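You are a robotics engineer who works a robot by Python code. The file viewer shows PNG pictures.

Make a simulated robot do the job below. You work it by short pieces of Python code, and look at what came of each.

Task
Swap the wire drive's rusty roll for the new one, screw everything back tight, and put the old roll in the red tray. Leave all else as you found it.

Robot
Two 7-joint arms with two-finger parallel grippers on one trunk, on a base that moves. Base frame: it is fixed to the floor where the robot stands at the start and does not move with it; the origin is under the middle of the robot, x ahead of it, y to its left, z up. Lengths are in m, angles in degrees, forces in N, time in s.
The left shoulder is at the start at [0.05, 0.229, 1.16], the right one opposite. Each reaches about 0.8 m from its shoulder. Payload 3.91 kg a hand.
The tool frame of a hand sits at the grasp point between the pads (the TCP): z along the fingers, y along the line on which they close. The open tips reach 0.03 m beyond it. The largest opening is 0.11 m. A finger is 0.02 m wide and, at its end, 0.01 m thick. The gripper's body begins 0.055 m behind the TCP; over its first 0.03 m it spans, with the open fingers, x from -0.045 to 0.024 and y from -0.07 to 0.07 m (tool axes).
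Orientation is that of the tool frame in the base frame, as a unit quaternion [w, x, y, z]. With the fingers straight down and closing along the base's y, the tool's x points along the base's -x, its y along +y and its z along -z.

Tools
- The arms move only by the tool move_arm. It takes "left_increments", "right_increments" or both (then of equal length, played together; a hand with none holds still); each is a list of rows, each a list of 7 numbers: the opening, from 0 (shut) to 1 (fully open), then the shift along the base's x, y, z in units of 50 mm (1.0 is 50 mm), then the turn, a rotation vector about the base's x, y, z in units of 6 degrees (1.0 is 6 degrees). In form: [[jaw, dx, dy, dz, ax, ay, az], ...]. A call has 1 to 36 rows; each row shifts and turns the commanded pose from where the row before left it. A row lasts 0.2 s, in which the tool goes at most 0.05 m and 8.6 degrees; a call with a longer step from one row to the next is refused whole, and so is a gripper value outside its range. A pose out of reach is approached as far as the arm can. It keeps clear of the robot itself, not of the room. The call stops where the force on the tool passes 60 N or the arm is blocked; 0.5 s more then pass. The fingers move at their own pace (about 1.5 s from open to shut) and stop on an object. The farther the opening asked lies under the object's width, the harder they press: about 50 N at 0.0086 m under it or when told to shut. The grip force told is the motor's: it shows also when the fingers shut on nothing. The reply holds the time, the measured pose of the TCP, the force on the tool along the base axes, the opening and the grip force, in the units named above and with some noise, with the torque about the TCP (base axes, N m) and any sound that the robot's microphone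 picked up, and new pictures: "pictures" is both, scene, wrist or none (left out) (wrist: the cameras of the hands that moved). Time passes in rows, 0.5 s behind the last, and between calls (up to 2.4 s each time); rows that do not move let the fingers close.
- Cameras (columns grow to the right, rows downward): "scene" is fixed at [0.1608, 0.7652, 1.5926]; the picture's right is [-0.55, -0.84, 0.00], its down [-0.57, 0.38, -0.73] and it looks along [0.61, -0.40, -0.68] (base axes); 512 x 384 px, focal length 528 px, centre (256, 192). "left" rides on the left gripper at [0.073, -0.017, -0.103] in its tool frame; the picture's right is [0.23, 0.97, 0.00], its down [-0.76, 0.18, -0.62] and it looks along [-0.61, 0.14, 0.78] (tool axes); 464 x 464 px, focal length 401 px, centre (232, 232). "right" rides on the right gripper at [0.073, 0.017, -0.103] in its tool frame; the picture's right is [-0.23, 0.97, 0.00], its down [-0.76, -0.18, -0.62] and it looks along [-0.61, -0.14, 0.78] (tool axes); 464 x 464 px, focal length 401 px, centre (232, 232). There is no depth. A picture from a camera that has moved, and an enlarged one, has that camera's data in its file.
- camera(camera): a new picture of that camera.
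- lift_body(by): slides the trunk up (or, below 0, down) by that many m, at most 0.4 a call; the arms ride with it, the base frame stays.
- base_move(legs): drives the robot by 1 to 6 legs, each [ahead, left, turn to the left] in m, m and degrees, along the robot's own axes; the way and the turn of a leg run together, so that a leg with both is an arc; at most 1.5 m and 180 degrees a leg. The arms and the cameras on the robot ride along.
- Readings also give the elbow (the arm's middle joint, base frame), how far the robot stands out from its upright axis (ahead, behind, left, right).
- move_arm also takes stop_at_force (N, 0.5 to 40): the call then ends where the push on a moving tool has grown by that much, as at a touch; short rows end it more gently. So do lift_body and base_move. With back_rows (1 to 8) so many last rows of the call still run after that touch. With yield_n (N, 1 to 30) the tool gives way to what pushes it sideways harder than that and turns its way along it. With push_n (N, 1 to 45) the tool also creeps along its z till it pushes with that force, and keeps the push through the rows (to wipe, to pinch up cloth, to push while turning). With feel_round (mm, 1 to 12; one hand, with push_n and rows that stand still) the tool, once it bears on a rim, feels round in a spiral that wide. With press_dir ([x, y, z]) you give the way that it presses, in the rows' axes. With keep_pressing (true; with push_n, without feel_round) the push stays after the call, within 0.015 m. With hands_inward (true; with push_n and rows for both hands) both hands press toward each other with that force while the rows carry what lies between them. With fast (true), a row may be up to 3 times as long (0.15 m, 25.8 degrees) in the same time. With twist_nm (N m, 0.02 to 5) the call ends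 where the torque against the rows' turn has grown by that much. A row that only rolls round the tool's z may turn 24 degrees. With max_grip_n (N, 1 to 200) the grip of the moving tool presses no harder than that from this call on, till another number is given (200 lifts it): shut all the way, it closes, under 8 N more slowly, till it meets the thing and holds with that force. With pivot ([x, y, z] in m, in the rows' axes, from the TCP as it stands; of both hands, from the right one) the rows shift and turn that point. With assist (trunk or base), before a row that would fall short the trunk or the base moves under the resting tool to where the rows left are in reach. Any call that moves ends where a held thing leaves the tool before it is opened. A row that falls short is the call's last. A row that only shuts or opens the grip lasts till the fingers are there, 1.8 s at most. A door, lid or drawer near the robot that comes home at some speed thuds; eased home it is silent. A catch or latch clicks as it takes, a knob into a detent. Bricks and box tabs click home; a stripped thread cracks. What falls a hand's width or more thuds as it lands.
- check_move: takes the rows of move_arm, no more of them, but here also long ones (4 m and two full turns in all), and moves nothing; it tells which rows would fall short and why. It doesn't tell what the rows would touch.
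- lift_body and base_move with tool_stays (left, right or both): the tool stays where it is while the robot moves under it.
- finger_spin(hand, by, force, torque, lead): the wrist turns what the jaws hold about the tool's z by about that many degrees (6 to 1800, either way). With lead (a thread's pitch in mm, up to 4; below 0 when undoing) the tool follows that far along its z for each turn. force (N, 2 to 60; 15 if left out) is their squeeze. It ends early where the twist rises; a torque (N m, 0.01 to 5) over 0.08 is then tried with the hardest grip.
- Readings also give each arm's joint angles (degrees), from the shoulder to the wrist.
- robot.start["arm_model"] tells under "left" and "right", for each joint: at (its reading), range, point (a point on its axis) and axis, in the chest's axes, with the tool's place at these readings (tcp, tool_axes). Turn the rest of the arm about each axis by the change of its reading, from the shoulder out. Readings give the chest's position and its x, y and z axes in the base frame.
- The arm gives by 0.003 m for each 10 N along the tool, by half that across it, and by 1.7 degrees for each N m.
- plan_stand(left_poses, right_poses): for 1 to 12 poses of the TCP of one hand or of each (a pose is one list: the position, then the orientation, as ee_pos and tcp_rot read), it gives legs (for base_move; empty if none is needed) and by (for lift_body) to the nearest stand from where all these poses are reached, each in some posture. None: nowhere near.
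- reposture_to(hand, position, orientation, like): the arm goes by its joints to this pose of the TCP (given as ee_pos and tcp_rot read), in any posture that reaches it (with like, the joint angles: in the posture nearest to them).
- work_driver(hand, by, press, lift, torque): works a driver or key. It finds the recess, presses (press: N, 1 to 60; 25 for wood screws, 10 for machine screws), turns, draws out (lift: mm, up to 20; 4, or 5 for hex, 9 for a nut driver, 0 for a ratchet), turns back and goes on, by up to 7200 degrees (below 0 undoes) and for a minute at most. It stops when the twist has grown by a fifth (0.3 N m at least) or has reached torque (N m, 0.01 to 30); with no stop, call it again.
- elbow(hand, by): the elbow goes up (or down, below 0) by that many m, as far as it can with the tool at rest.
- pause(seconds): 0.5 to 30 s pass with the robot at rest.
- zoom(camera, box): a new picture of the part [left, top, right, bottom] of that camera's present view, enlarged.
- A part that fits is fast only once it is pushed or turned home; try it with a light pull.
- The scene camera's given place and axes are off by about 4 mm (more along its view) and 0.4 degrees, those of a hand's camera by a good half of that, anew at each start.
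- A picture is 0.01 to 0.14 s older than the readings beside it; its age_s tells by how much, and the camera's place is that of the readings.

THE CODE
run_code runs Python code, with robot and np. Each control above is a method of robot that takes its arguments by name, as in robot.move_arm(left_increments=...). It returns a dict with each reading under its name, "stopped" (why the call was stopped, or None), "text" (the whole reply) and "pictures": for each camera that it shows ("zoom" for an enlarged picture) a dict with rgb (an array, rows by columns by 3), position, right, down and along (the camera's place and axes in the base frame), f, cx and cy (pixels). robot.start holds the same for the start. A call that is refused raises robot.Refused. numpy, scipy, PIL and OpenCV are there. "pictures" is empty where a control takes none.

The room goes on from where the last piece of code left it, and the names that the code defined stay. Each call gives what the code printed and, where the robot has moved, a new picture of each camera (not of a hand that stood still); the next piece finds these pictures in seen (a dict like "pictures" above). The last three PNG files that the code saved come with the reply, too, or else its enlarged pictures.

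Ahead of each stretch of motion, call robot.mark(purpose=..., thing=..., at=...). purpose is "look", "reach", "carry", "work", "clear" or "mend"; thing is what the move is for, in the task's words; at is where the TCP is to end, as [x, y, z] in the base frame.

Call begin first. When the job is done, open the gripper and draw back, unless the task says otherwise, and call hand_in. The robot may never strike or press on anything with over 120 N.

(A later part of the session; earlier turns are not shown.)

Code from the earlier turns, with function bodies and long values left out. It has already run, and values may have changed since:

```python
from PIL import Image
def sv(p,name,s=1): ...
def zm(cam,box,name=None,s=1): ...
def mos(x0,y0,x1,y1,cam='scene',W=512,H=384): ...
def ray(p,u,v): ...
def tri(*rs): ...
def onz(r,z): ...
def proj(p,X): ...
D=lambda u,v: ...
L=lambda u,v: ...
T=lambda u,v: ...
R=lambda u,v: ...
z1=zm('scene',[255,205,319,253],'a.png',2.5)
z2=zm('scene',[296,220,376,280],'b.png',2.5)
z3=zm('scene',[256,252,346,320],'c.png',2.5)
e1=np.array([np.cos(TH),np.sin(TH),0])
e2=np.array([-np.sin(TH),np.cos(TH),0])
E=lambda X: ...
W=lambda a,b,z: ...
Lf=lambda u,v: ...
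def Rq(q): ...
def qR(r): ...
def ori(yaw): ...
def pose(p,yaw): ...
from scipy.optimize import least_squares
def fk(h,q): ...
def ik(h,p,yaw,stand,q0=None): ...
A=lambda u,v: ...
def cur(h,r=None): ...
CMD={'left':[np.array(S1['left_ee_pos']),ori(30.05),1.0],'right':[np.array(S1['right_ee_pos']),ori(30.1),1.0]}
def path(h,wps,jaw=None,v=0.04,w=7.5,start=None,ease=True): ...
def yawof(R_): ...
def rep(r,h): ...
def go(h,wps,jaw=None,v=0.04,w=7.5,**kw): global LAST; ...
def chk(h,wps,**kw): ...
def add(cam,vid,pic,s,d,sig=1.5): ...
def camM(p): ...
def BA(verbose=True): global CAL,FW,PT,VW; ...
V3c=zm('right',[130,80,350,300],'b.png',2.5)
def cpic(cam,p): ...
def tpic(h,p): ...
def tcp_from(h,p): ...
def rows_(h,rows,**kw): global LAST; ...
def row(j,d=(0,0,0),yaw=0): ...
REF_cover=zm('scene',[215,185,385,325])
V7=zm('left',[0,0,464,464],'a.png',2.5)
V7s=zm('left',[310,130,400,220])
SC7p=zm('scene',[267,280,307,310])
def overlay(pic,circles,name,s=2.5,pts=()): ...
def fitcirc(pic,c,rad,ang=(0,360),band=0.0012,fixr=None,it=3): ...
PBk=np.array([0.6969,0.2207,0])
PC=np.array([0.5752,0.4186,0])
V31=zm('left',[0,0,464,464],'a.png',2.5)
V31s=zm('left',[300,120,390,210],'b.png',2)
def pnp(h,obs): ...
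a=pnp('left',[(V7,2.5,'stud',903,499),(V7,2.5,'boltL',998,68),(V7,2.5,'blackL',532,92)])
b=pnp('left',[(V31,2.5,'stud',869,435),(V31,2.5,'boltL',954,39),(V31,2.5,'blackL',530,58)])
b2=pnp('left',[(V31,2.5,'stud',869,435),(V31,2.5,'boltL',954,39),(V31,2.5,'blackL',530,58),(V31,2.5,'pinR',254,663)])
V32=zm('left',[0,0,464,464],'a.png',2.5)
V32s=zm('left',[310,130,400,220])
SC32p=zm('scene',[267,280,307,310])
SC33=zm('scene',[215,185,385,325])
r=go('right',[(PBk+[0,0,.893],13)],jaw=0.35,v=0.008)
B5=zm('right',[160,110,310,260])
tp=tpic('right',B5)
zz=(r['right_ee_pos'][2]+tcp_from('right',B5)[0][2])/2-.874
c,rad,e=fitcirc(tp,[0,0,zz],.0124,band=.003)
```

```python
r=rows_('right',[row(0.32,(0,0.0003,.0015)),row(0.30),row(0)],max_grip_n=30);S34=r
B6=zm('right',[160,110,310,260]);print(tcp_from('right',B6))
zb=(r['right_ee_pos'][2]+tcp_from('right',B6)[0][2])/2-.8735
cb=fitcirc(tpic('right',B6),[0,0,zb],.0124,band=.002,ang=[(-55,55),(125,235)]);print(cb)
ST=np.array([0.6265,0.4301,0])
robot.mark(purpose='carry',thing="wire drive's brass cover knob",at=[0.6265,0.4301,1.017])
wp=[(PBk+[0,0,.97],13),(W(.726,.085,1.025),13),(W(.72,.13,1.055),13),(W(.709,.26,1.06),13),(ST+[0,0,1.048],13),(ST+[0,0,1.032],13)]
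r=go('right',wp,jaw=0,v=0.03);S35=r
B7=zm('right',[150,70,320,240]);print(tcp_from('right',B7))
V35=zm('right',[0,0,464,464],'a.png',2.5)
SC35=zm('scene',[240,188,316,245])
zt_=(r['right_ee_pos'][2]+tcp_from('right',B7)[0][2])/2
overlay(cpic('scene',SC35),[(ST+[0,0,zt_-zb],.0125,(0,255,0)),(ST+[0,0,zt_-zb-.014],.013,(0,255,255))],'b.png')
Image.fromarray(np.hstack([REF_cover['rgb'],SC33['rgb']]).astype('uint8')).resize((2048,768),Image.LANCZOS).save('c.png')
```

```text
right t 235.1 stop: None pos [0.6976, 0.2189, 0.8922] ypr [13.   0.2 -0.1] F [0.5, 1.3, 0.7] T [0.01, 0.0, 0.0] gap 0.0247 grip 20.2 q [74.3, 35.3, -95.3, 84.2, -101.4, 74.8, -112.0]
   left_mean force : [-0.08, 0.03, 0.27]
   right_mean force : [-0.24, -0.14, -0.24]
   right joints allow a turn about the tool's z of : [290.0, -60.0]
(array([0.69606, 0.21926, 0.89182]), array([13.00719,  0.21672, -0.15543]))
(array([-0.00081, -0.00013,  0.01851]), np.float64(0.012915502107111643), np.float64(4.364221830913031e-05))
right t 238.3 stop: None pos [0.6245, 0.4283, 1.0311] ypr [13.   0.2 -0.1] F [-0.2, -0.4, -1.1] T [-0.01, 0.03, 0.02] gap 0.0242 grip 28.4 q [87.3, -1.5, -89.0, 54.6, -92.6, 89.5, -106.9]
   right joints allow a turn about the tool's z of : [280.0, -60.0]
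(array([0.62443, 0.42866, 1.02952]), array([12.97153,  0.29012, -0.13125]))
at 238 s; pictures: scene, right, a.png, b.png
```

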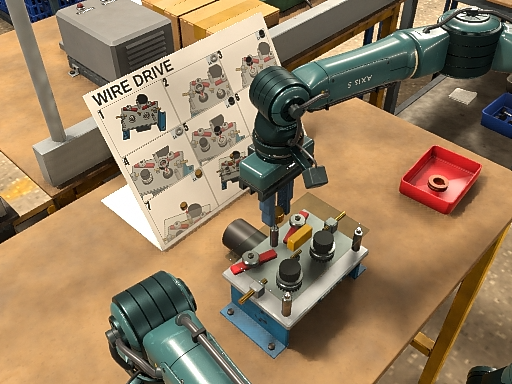

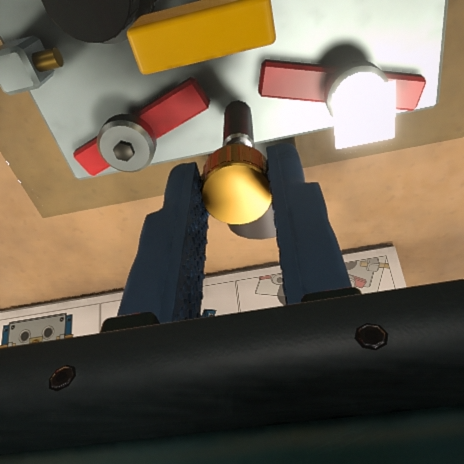

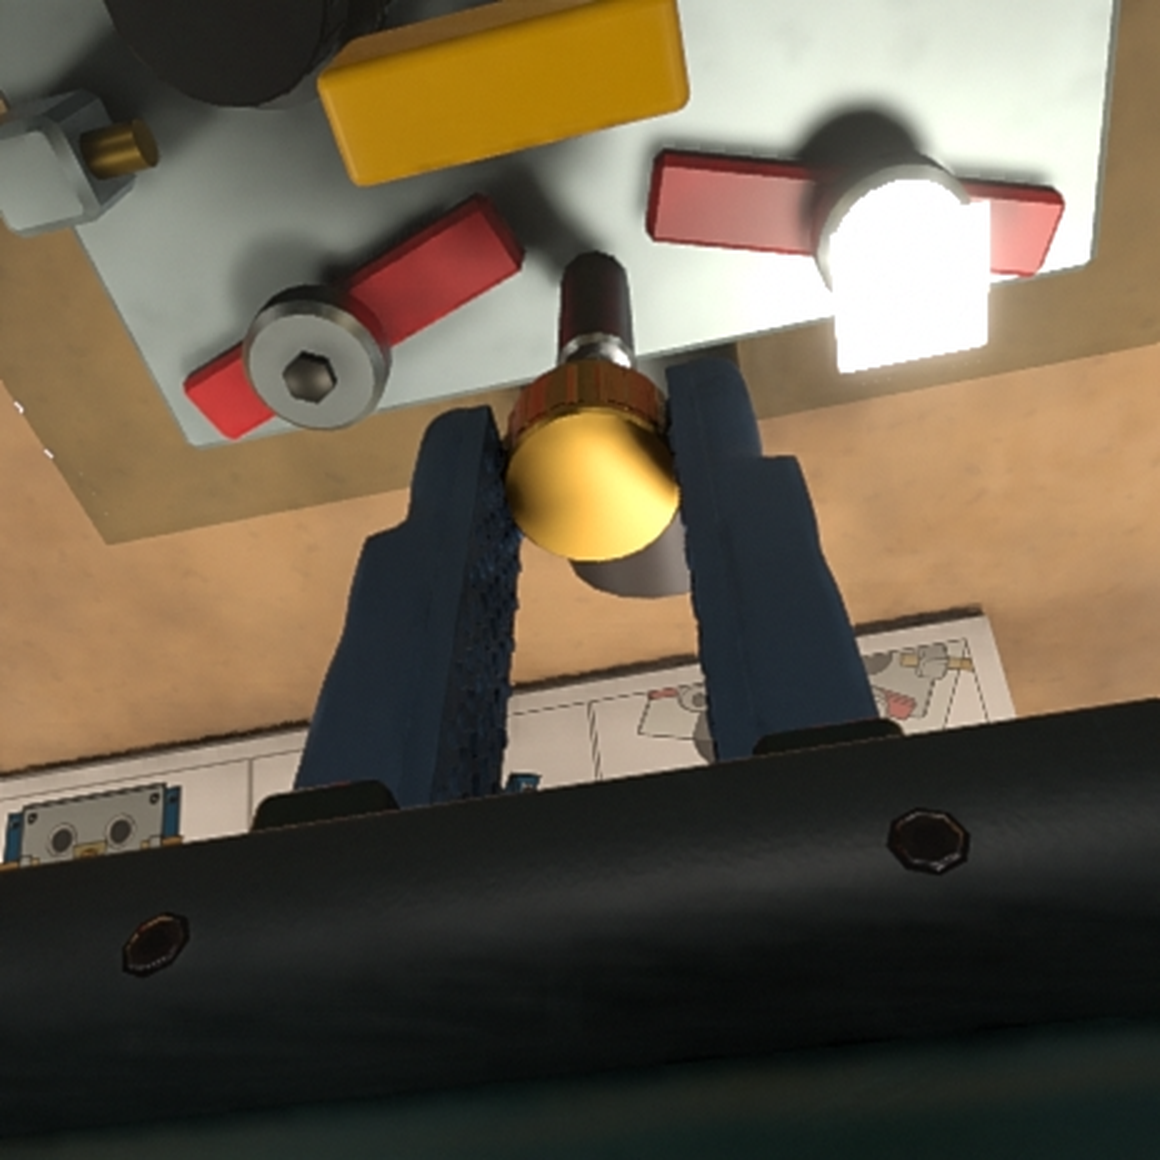

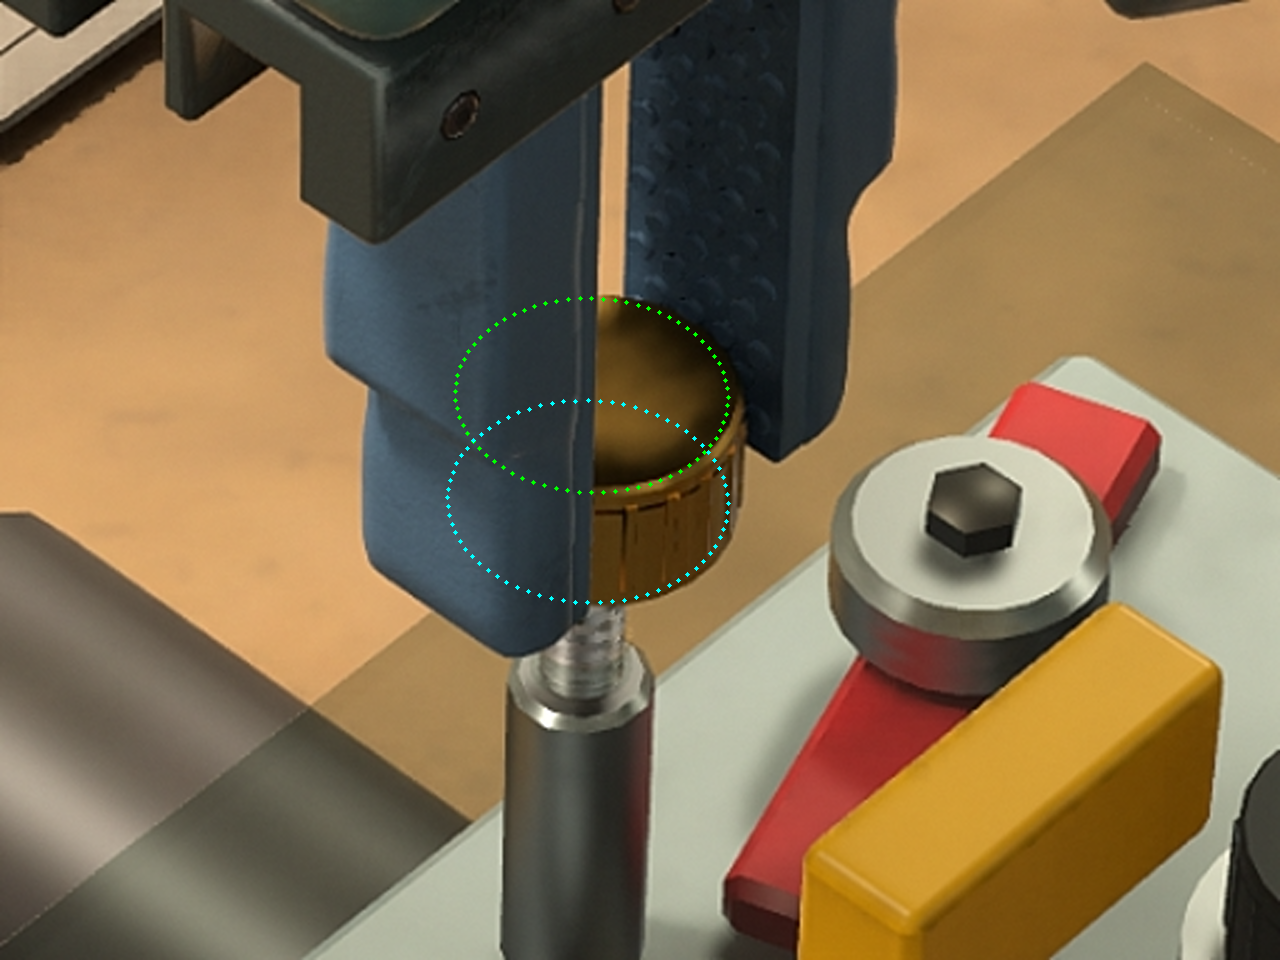

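```python
r=go('right',[([0.6263,0.4303,1.0255],13)],jaw=0,v=0.003);S36=r
V36=zm('right',[0,0,464,464]);B8=zm('right',[150,70,320,240]);print(tcp_from('right',B8))
SC36=zm('scene',[240,188,316,245])
zt_=(r['right_ee_pos'][2]+tcp_from('right',B8)[0][2])/2
overlay(cpic('scene',SC36),[(ST+[0,0,zt_-zb],.0125,(0,255,0)),(ST+[0,0,zt_-zb-.014],.013,(0,255,255))],'b.png')
overlay(tpic('right',B8),[([-.0008,0,zb],.0125,(0,255,0)),([-.0008,0,zt_-.975],.007,(255,255,0)),([-.0008,0,zt_-.934],.007,(255,0,255))],'a.png')
```

```text
right t 239.5 stop: None pos [0.6266, 0.428, 1.0246] ypr [13.   0.2 -0.1] F [1.3, 0.5, -0.7] T [-0.01, 0.0, -0.03] gap 0.0242 grip 29.4 q [86.8, -1.6, -89.3, 54.1, -92.9, 88.9, -107.2]
   right joints allow a turn about the tool's z of : [280.0, -60.0]
(array([0.62515, 0.42885, 1.02411]), array([13.03188,  0.22463, -0.06818]))
at 240 s; pictures: scene, right, b.png, a.png
```

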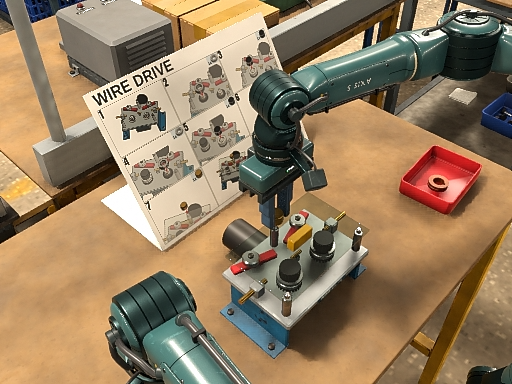

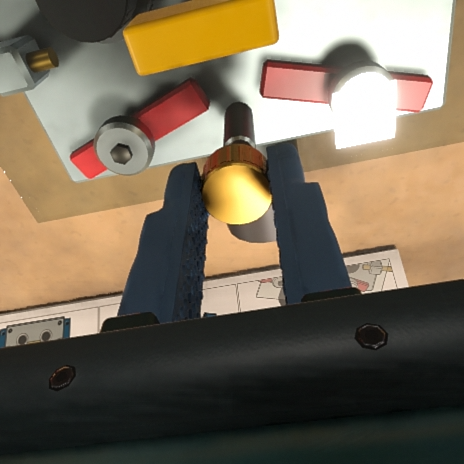

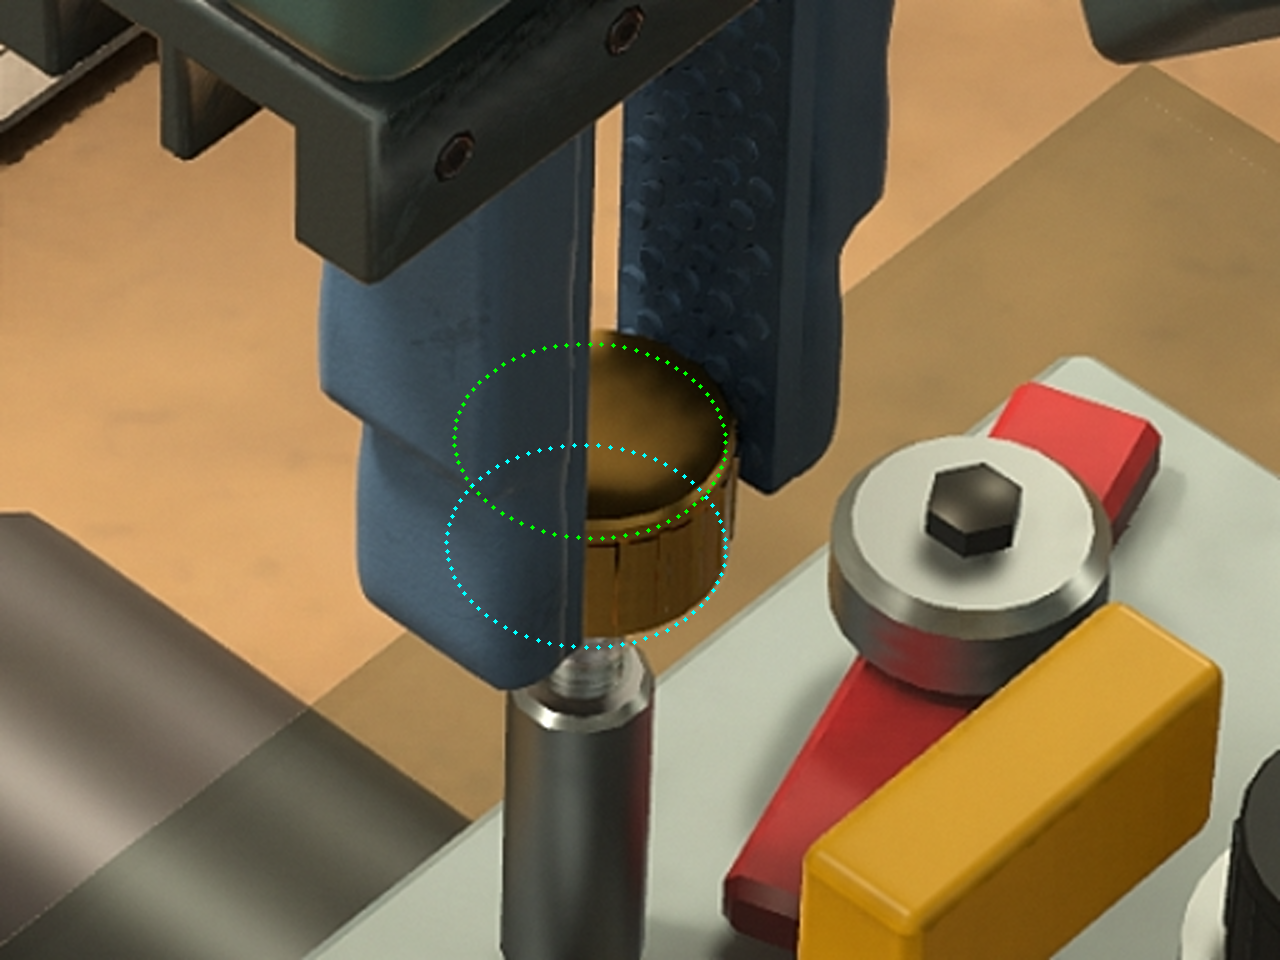

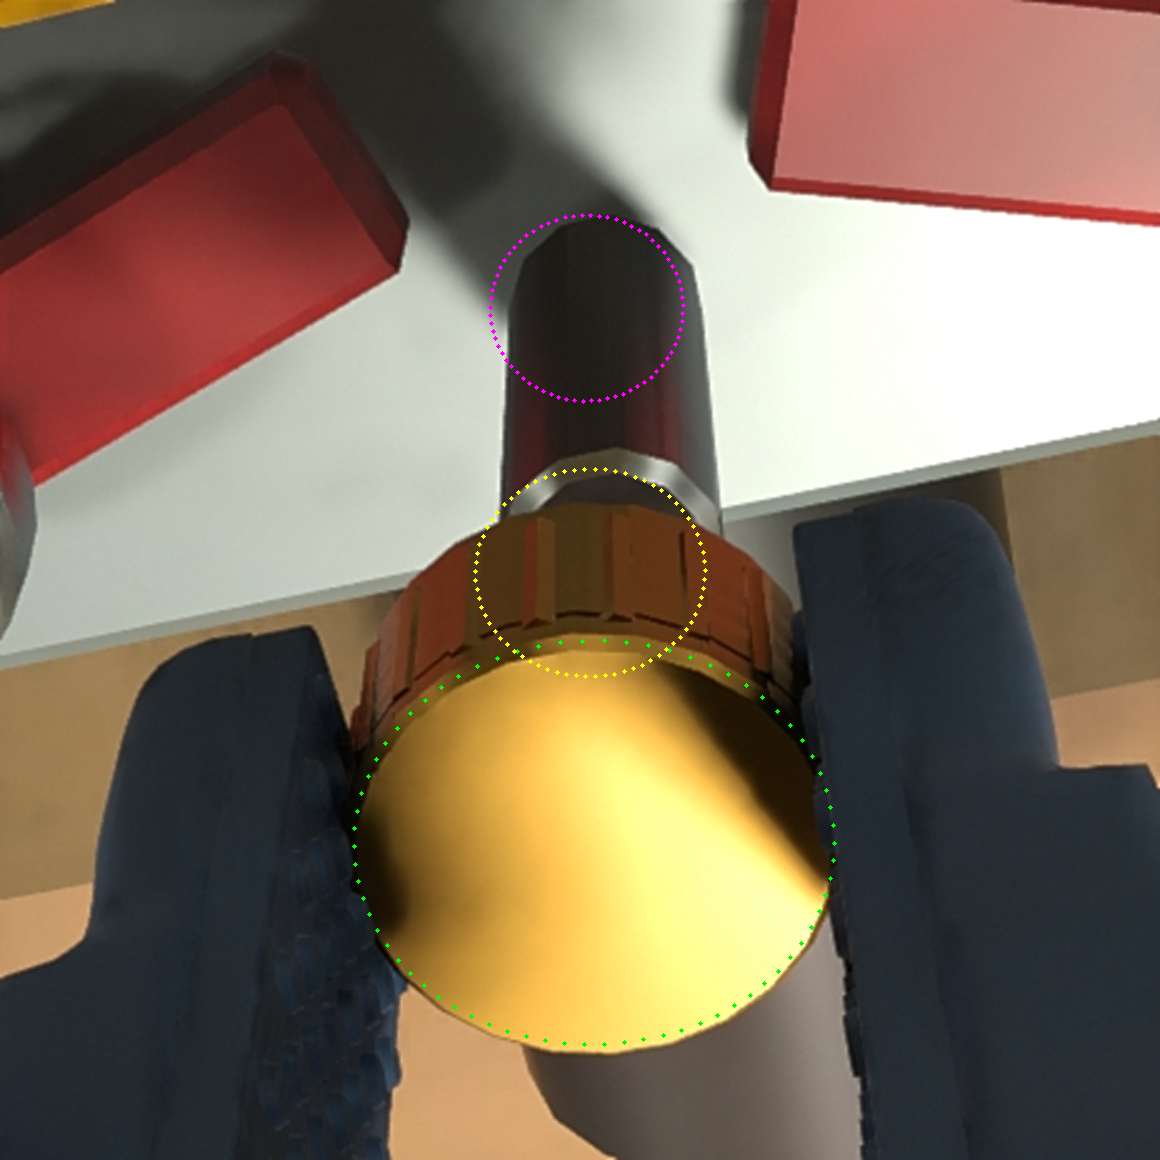

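```python
p=CMD['right'][0]+0.0011*e2-0.0005*e1
r=go('right',[(np.r_[p[:2],1.0245],13),(np.r_[p[:2],1.012],13)],jaw=0,v=0.0015,stop_at_force=5);S37=r
B9=zm('right',[150,70,320,240],'a.png',2);print(tcp_from('right',B9))
SC37=zm('scene',[240,188,316,245])
overlay(cpic('scene',SC37),[(ST+[0,0,.9946+.00375],.0125,(0,255,0)),(ST+[0,0,.9946+.00375-.014],.013,(0,255,255))],'b.png')
```

```text
right t 241.6 stop: stopped in row 8 (right hand): the force on the tool changed by as much as was asked; the commanded pose now lies on the row's line, as far along as the tool got pos [0.6249, 0.4292, 1.0166] ypr [13.   0.3 -0.2] F [0.1, -0.2, 0.6] T [-0.01, 0.01, -0.01] gap 0.0242 grip 28.3 q [86.1, -1.9, -89.6, 53.5, -93.2, 88.2, -107.4]
   right joints allow a turn about the tool's z of : [280.0, -60.0]
   stopped in row 8 (right hand) : the force on the tool changed by as much as was asked; the commanded pose now lies on the row's line, as far along as the tool got
(array([0.62468, 0.42983, 1.01571]), array([12.98393,  0.37606, -0.15649]))
at 242 s; pictures: scene, right, a.png, b.png
```

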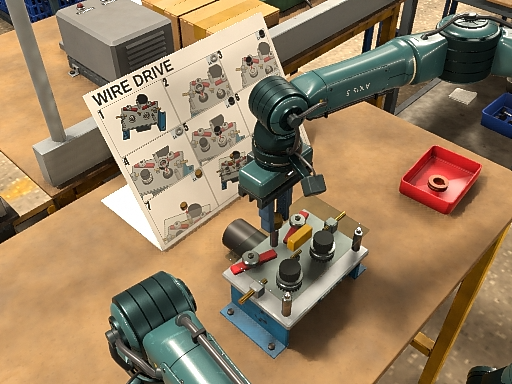

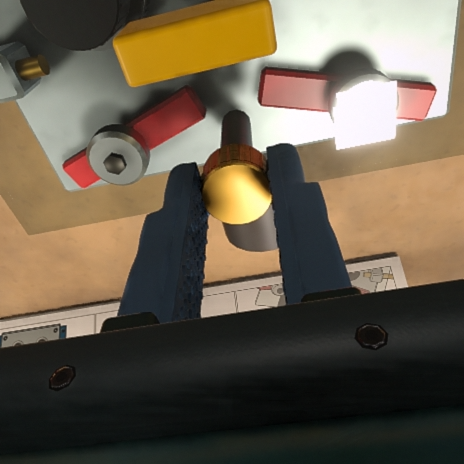

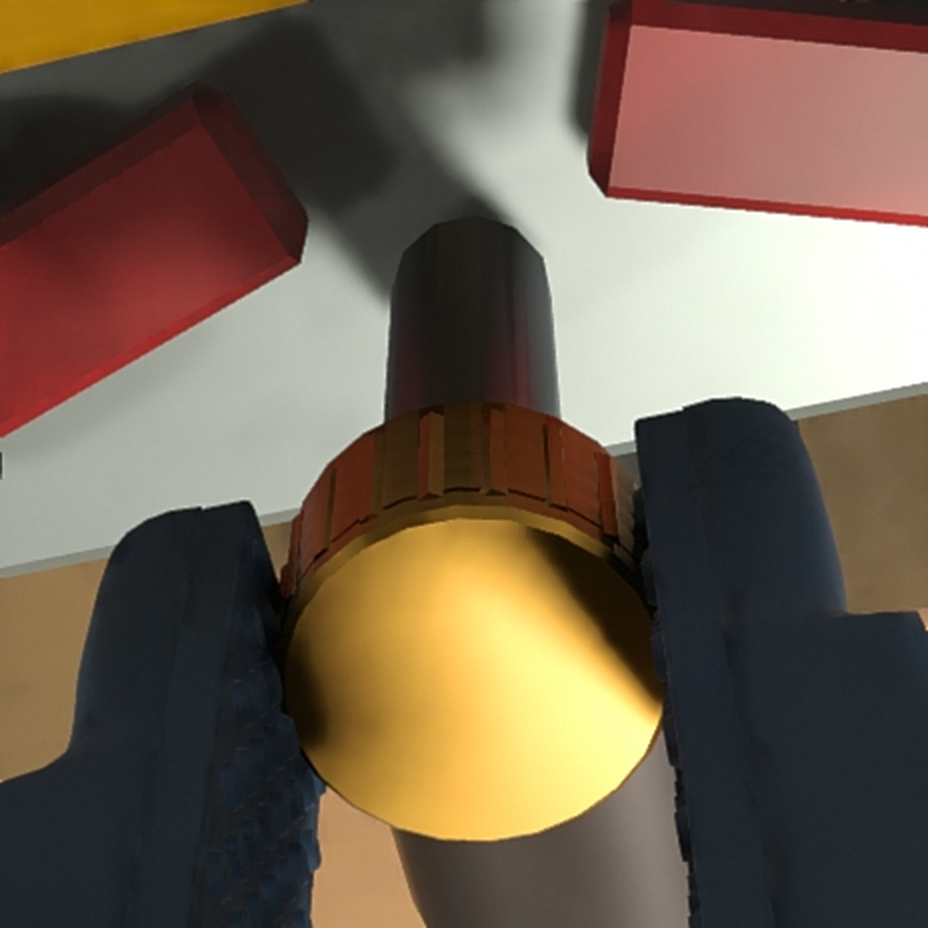

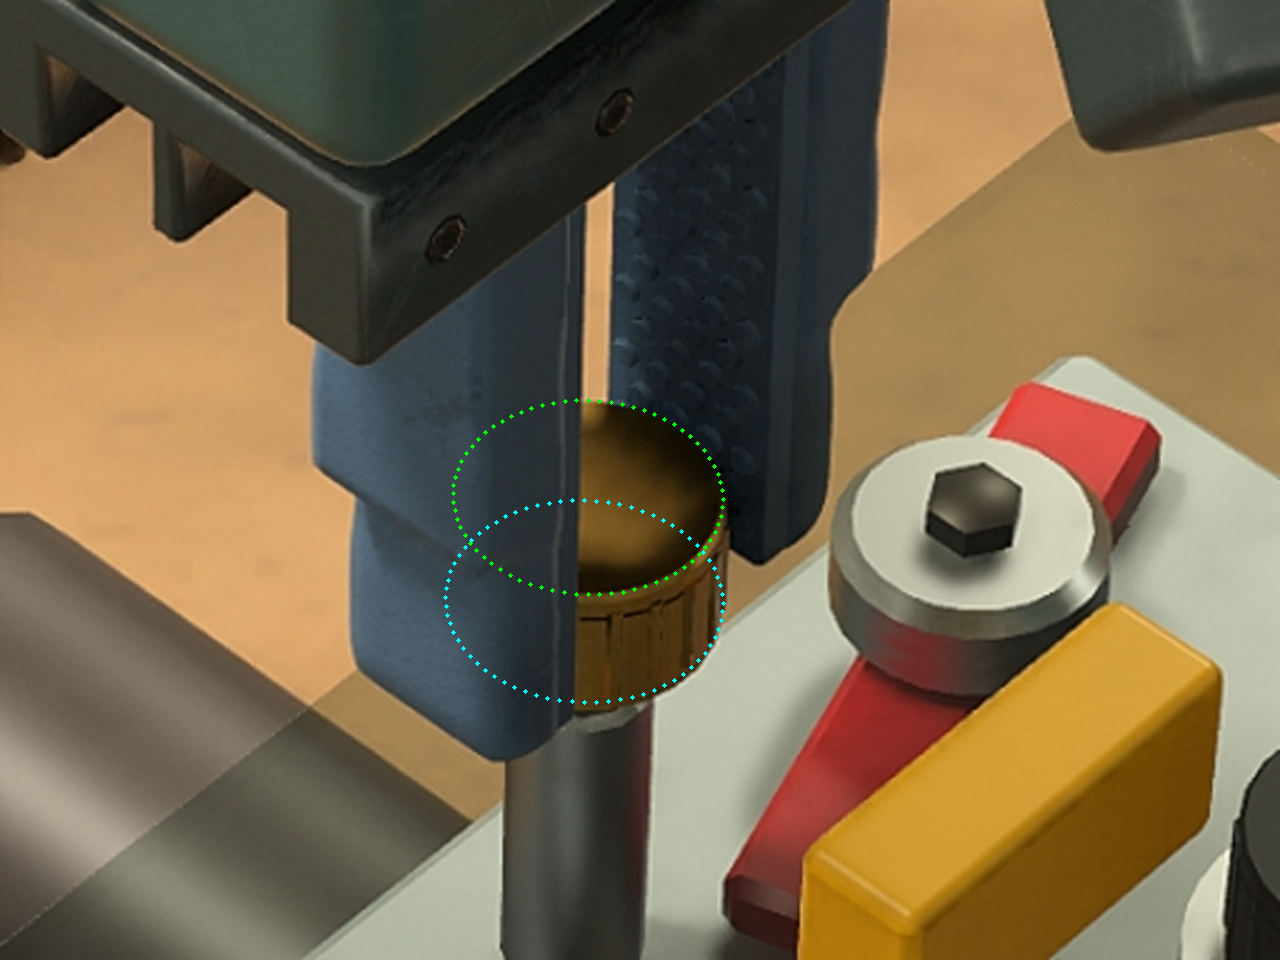

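```python
robot.mark(purpose='work',thing="wire drive's brass cover knob",at=[0.6262,0.430,1.012])
r=rows_('right',[row(0),row(0,yaw=-10)]+[row(0,yaw=-20)]*9+[row(0,yaw=-10)],push_n=4,twist_nm=0.2);S38=r
if not r['stopped']:
    r=robot.finger_spin(hand='right',by=1440,force=20,torque=0.35,lead=1.25);LAST=r;S39=r
    rep(r,'right');print(r['text'][-200:])
B10=zm('right',[160,110,310,260],'a.png',2);print(tcp_from('right',B10))
SC39=zm('scene',[240,188,316,245],'b.png',2)
```

```text
right t 244.4 stop: None pos [0.6261, 0.4286, 1.0156] ypr [173.   -0.5   0.2] F [1.1, -0.7, 2.2] T [0.0, 0.06, -0.01] gap 0.0244 grip 28.9 q [84.8, -1.8, -87.4, 54.1, -96.4, 89.1, 92.9]
   right joints allow a turn about the tool's z of : [80.0, -260.0]
right t 290.6 stop: the twist at the wrist rose to the torque asked for pos [0.6256, 0.4292, 1.0139] ypr [-125.1   -0.6    0.6] F [-0.3, 0.1, 0.4] T [-0.02, 0.01, -0.05] gap 0.0386 grip 0.0 q [87.0, -1.4, -92.2, 54.8, -91.8, 86.0, 31.6]
   left_mean force : [-0.18, 0.16, 0.02]
   right_mean force : [-0.18, 0.05, 0.2]
   fingers rolled : 896.0
   strokes : 8
tion: [0.1732, 0.123, 1.2402]
chest axes: [[0.8653, 0.5013, 0.0], [-0.5013, 0.8653, 0.0], [0.0, 0.0, 1.0]]
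fingers rolled: 896.0
strokes: 8
stopped: the twist at the wrist rose to the torque asked for
(array([0.6259 , 0.42883, 1.01338]), array([-125.14212,   -0.6447 ,    0.5782 ]))
at 291 s; pictures: scene, right, a.png, b.png
```

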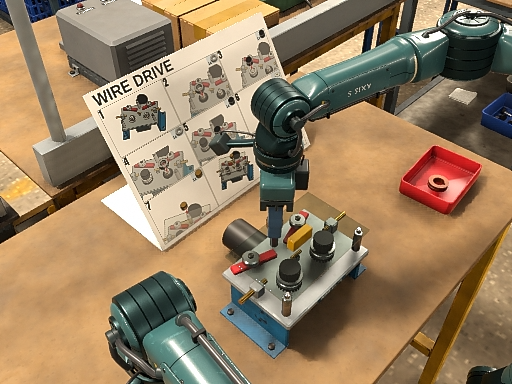

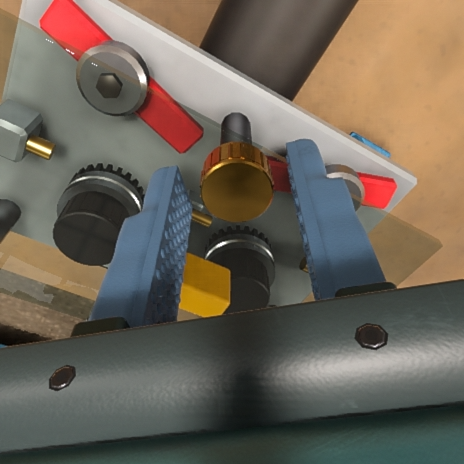

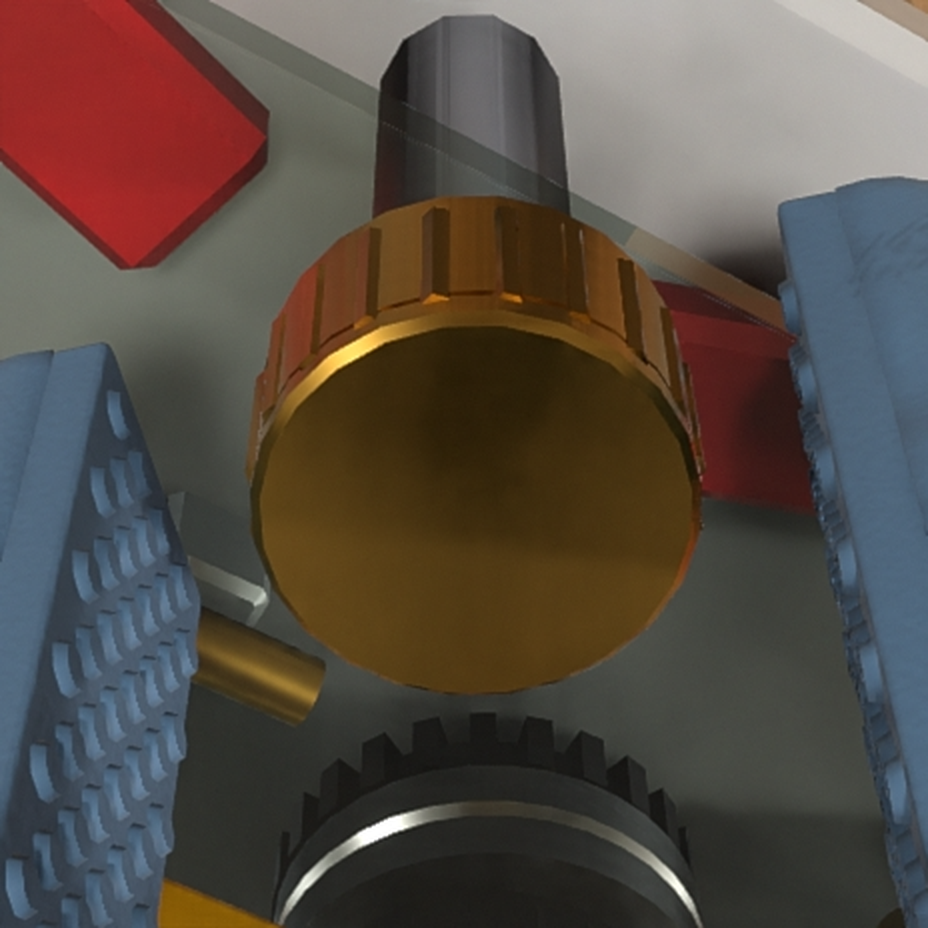

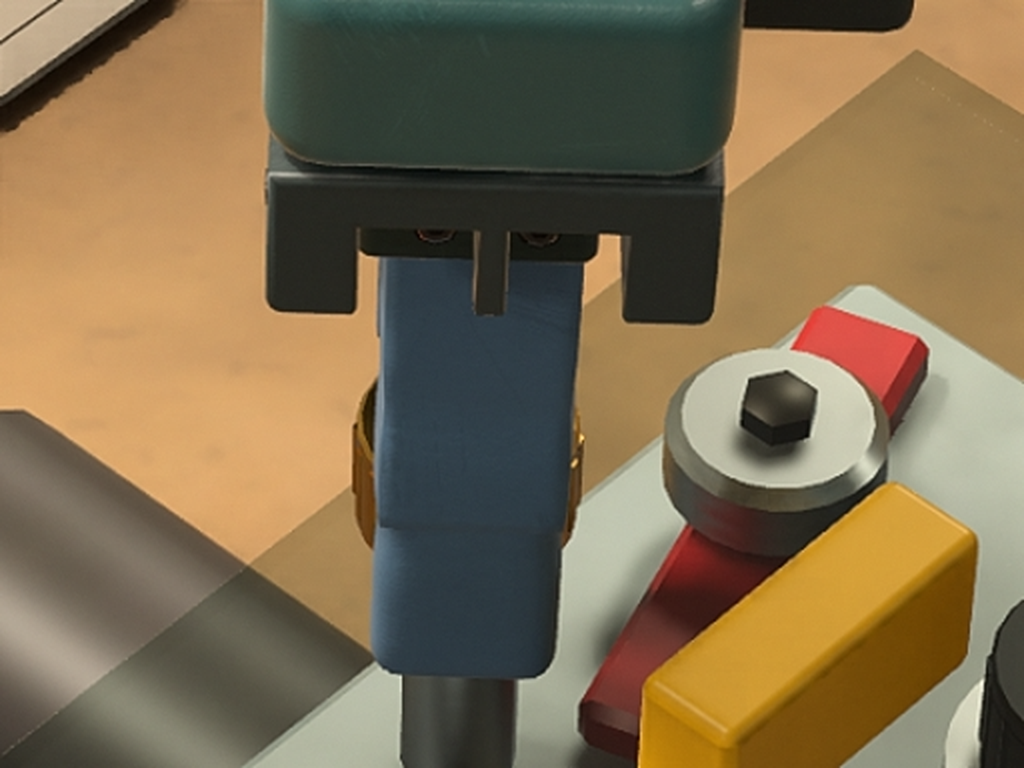

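```python
CMD['right']=[*cur('right',r),0.35];p0=CMD['right'][0]
robot.mark(purpose='clear',thing="wire drive",at=list(W(.60,.08,1.14)))
r=go('right',[(p0+[0,0,.05],None),(W(.69,.25,1.10),-120),(W(.60,.08,1.14),-100)],jaw=0.45,v=0.03)
f1=zm('scene',[255,205,319,253]);f2=zm('scene',[296,220,376,280]);f3=zm('scene',[256,252,346,320])
Image.fromarray(np.vstack([np.hstack([p['rgb'] for p in (z1,z2,z3)]),np.hstack([p['rgb'] for p in (f1,f2,f3)])]).astype('uint8')).save('final.png')
zm('scene',[385,130,505,220],'tray.png',1.5)
for nm,p in [('before',z1),('now',f1)]:
    c_,rad,e=fitcirc(cpic('scene',p),[.6265,.4302,.9946],.0124,band=.0008);print(nm,E(c_),rad,e)
```

```text
right t 293.2 stop: None pos [0.5703, 0.2108, 1.141] ypr [-100.2   -0.2    0.1] F [-0.2, -0.9, -0.5] T [0.0, -0.04, 0.0] gap 0.0495 grip 0.0 q [97.6, 38.8, -81.2, 114.7, -79.0, 99.7, 27.5]
   right joints allow a turn about the tool's z of : [150.0, -200.0]
before [0.70626 0.28072 0.9946 ] 0.012368388804041291 4.0898958950799993e-05
now [0.70623 0.28074 0.9946 ] 0.012377069293628149 3.854539763035406e-05
at 293 s; pictures: scene, right, final.png, tray.png
```

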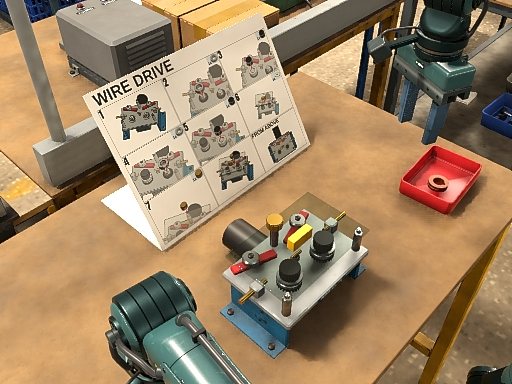

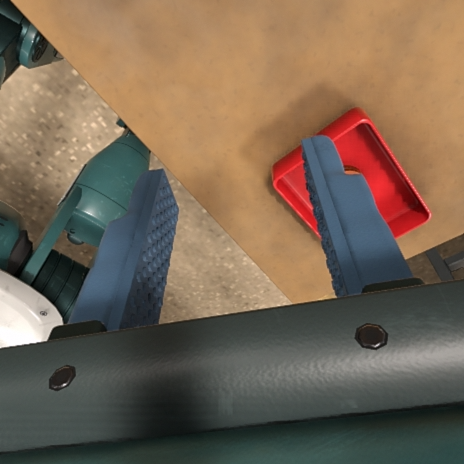

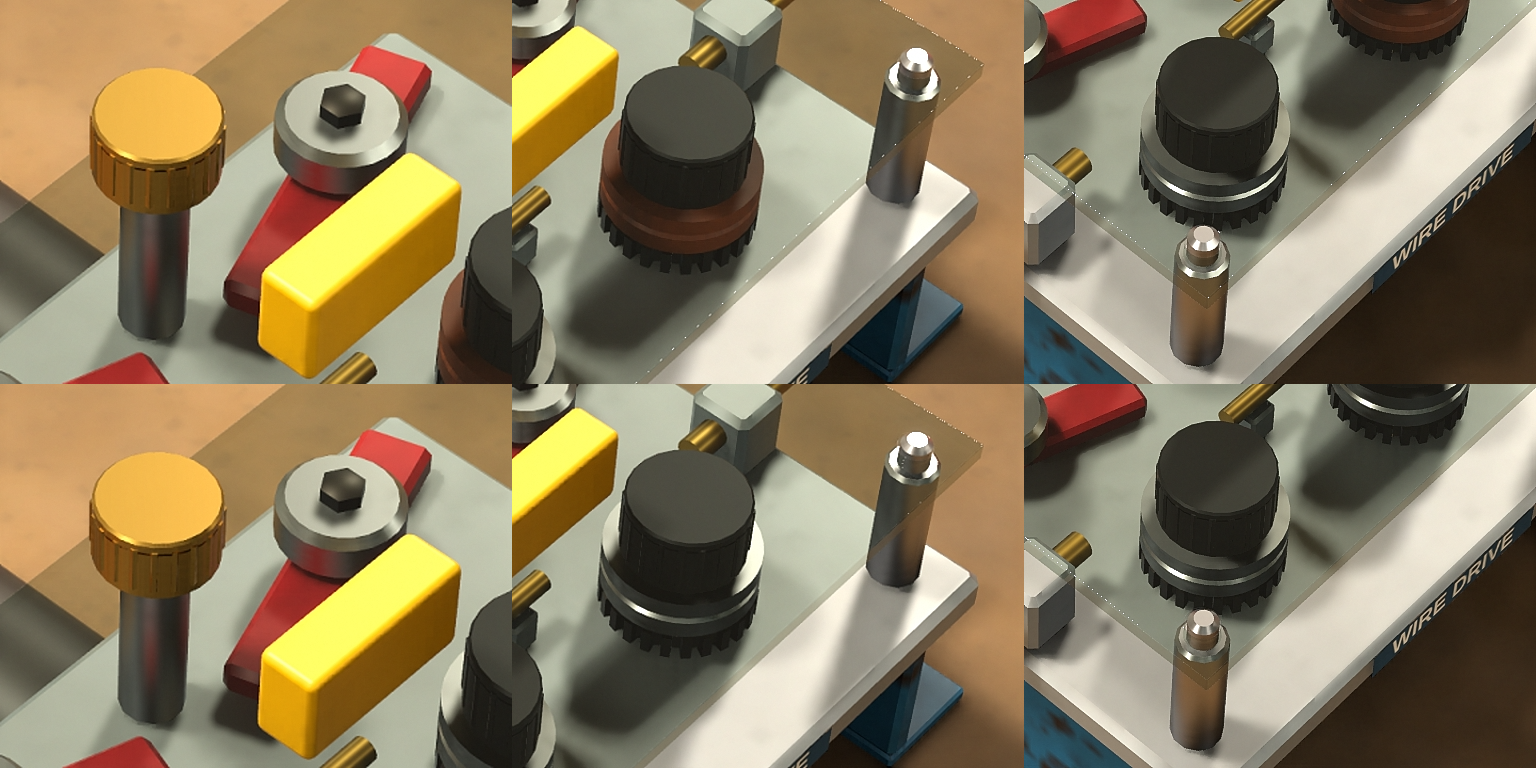

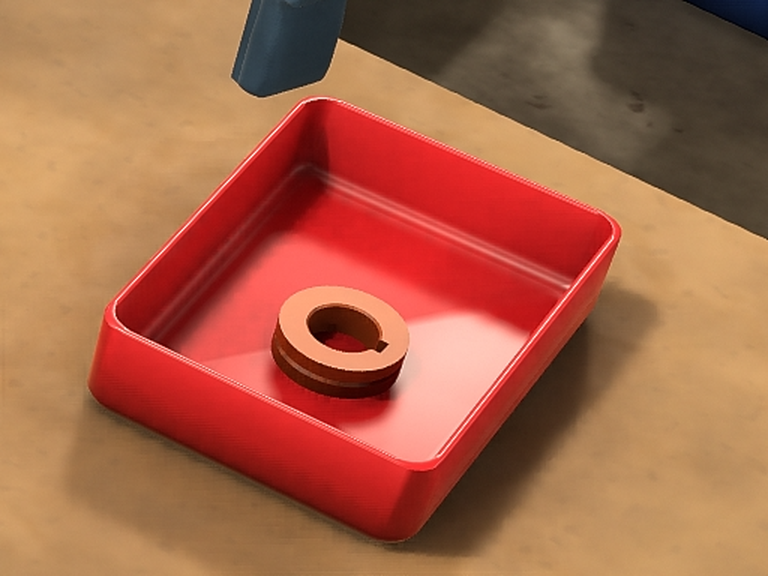

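Request:
hand_in()

```text
Handed in.
```

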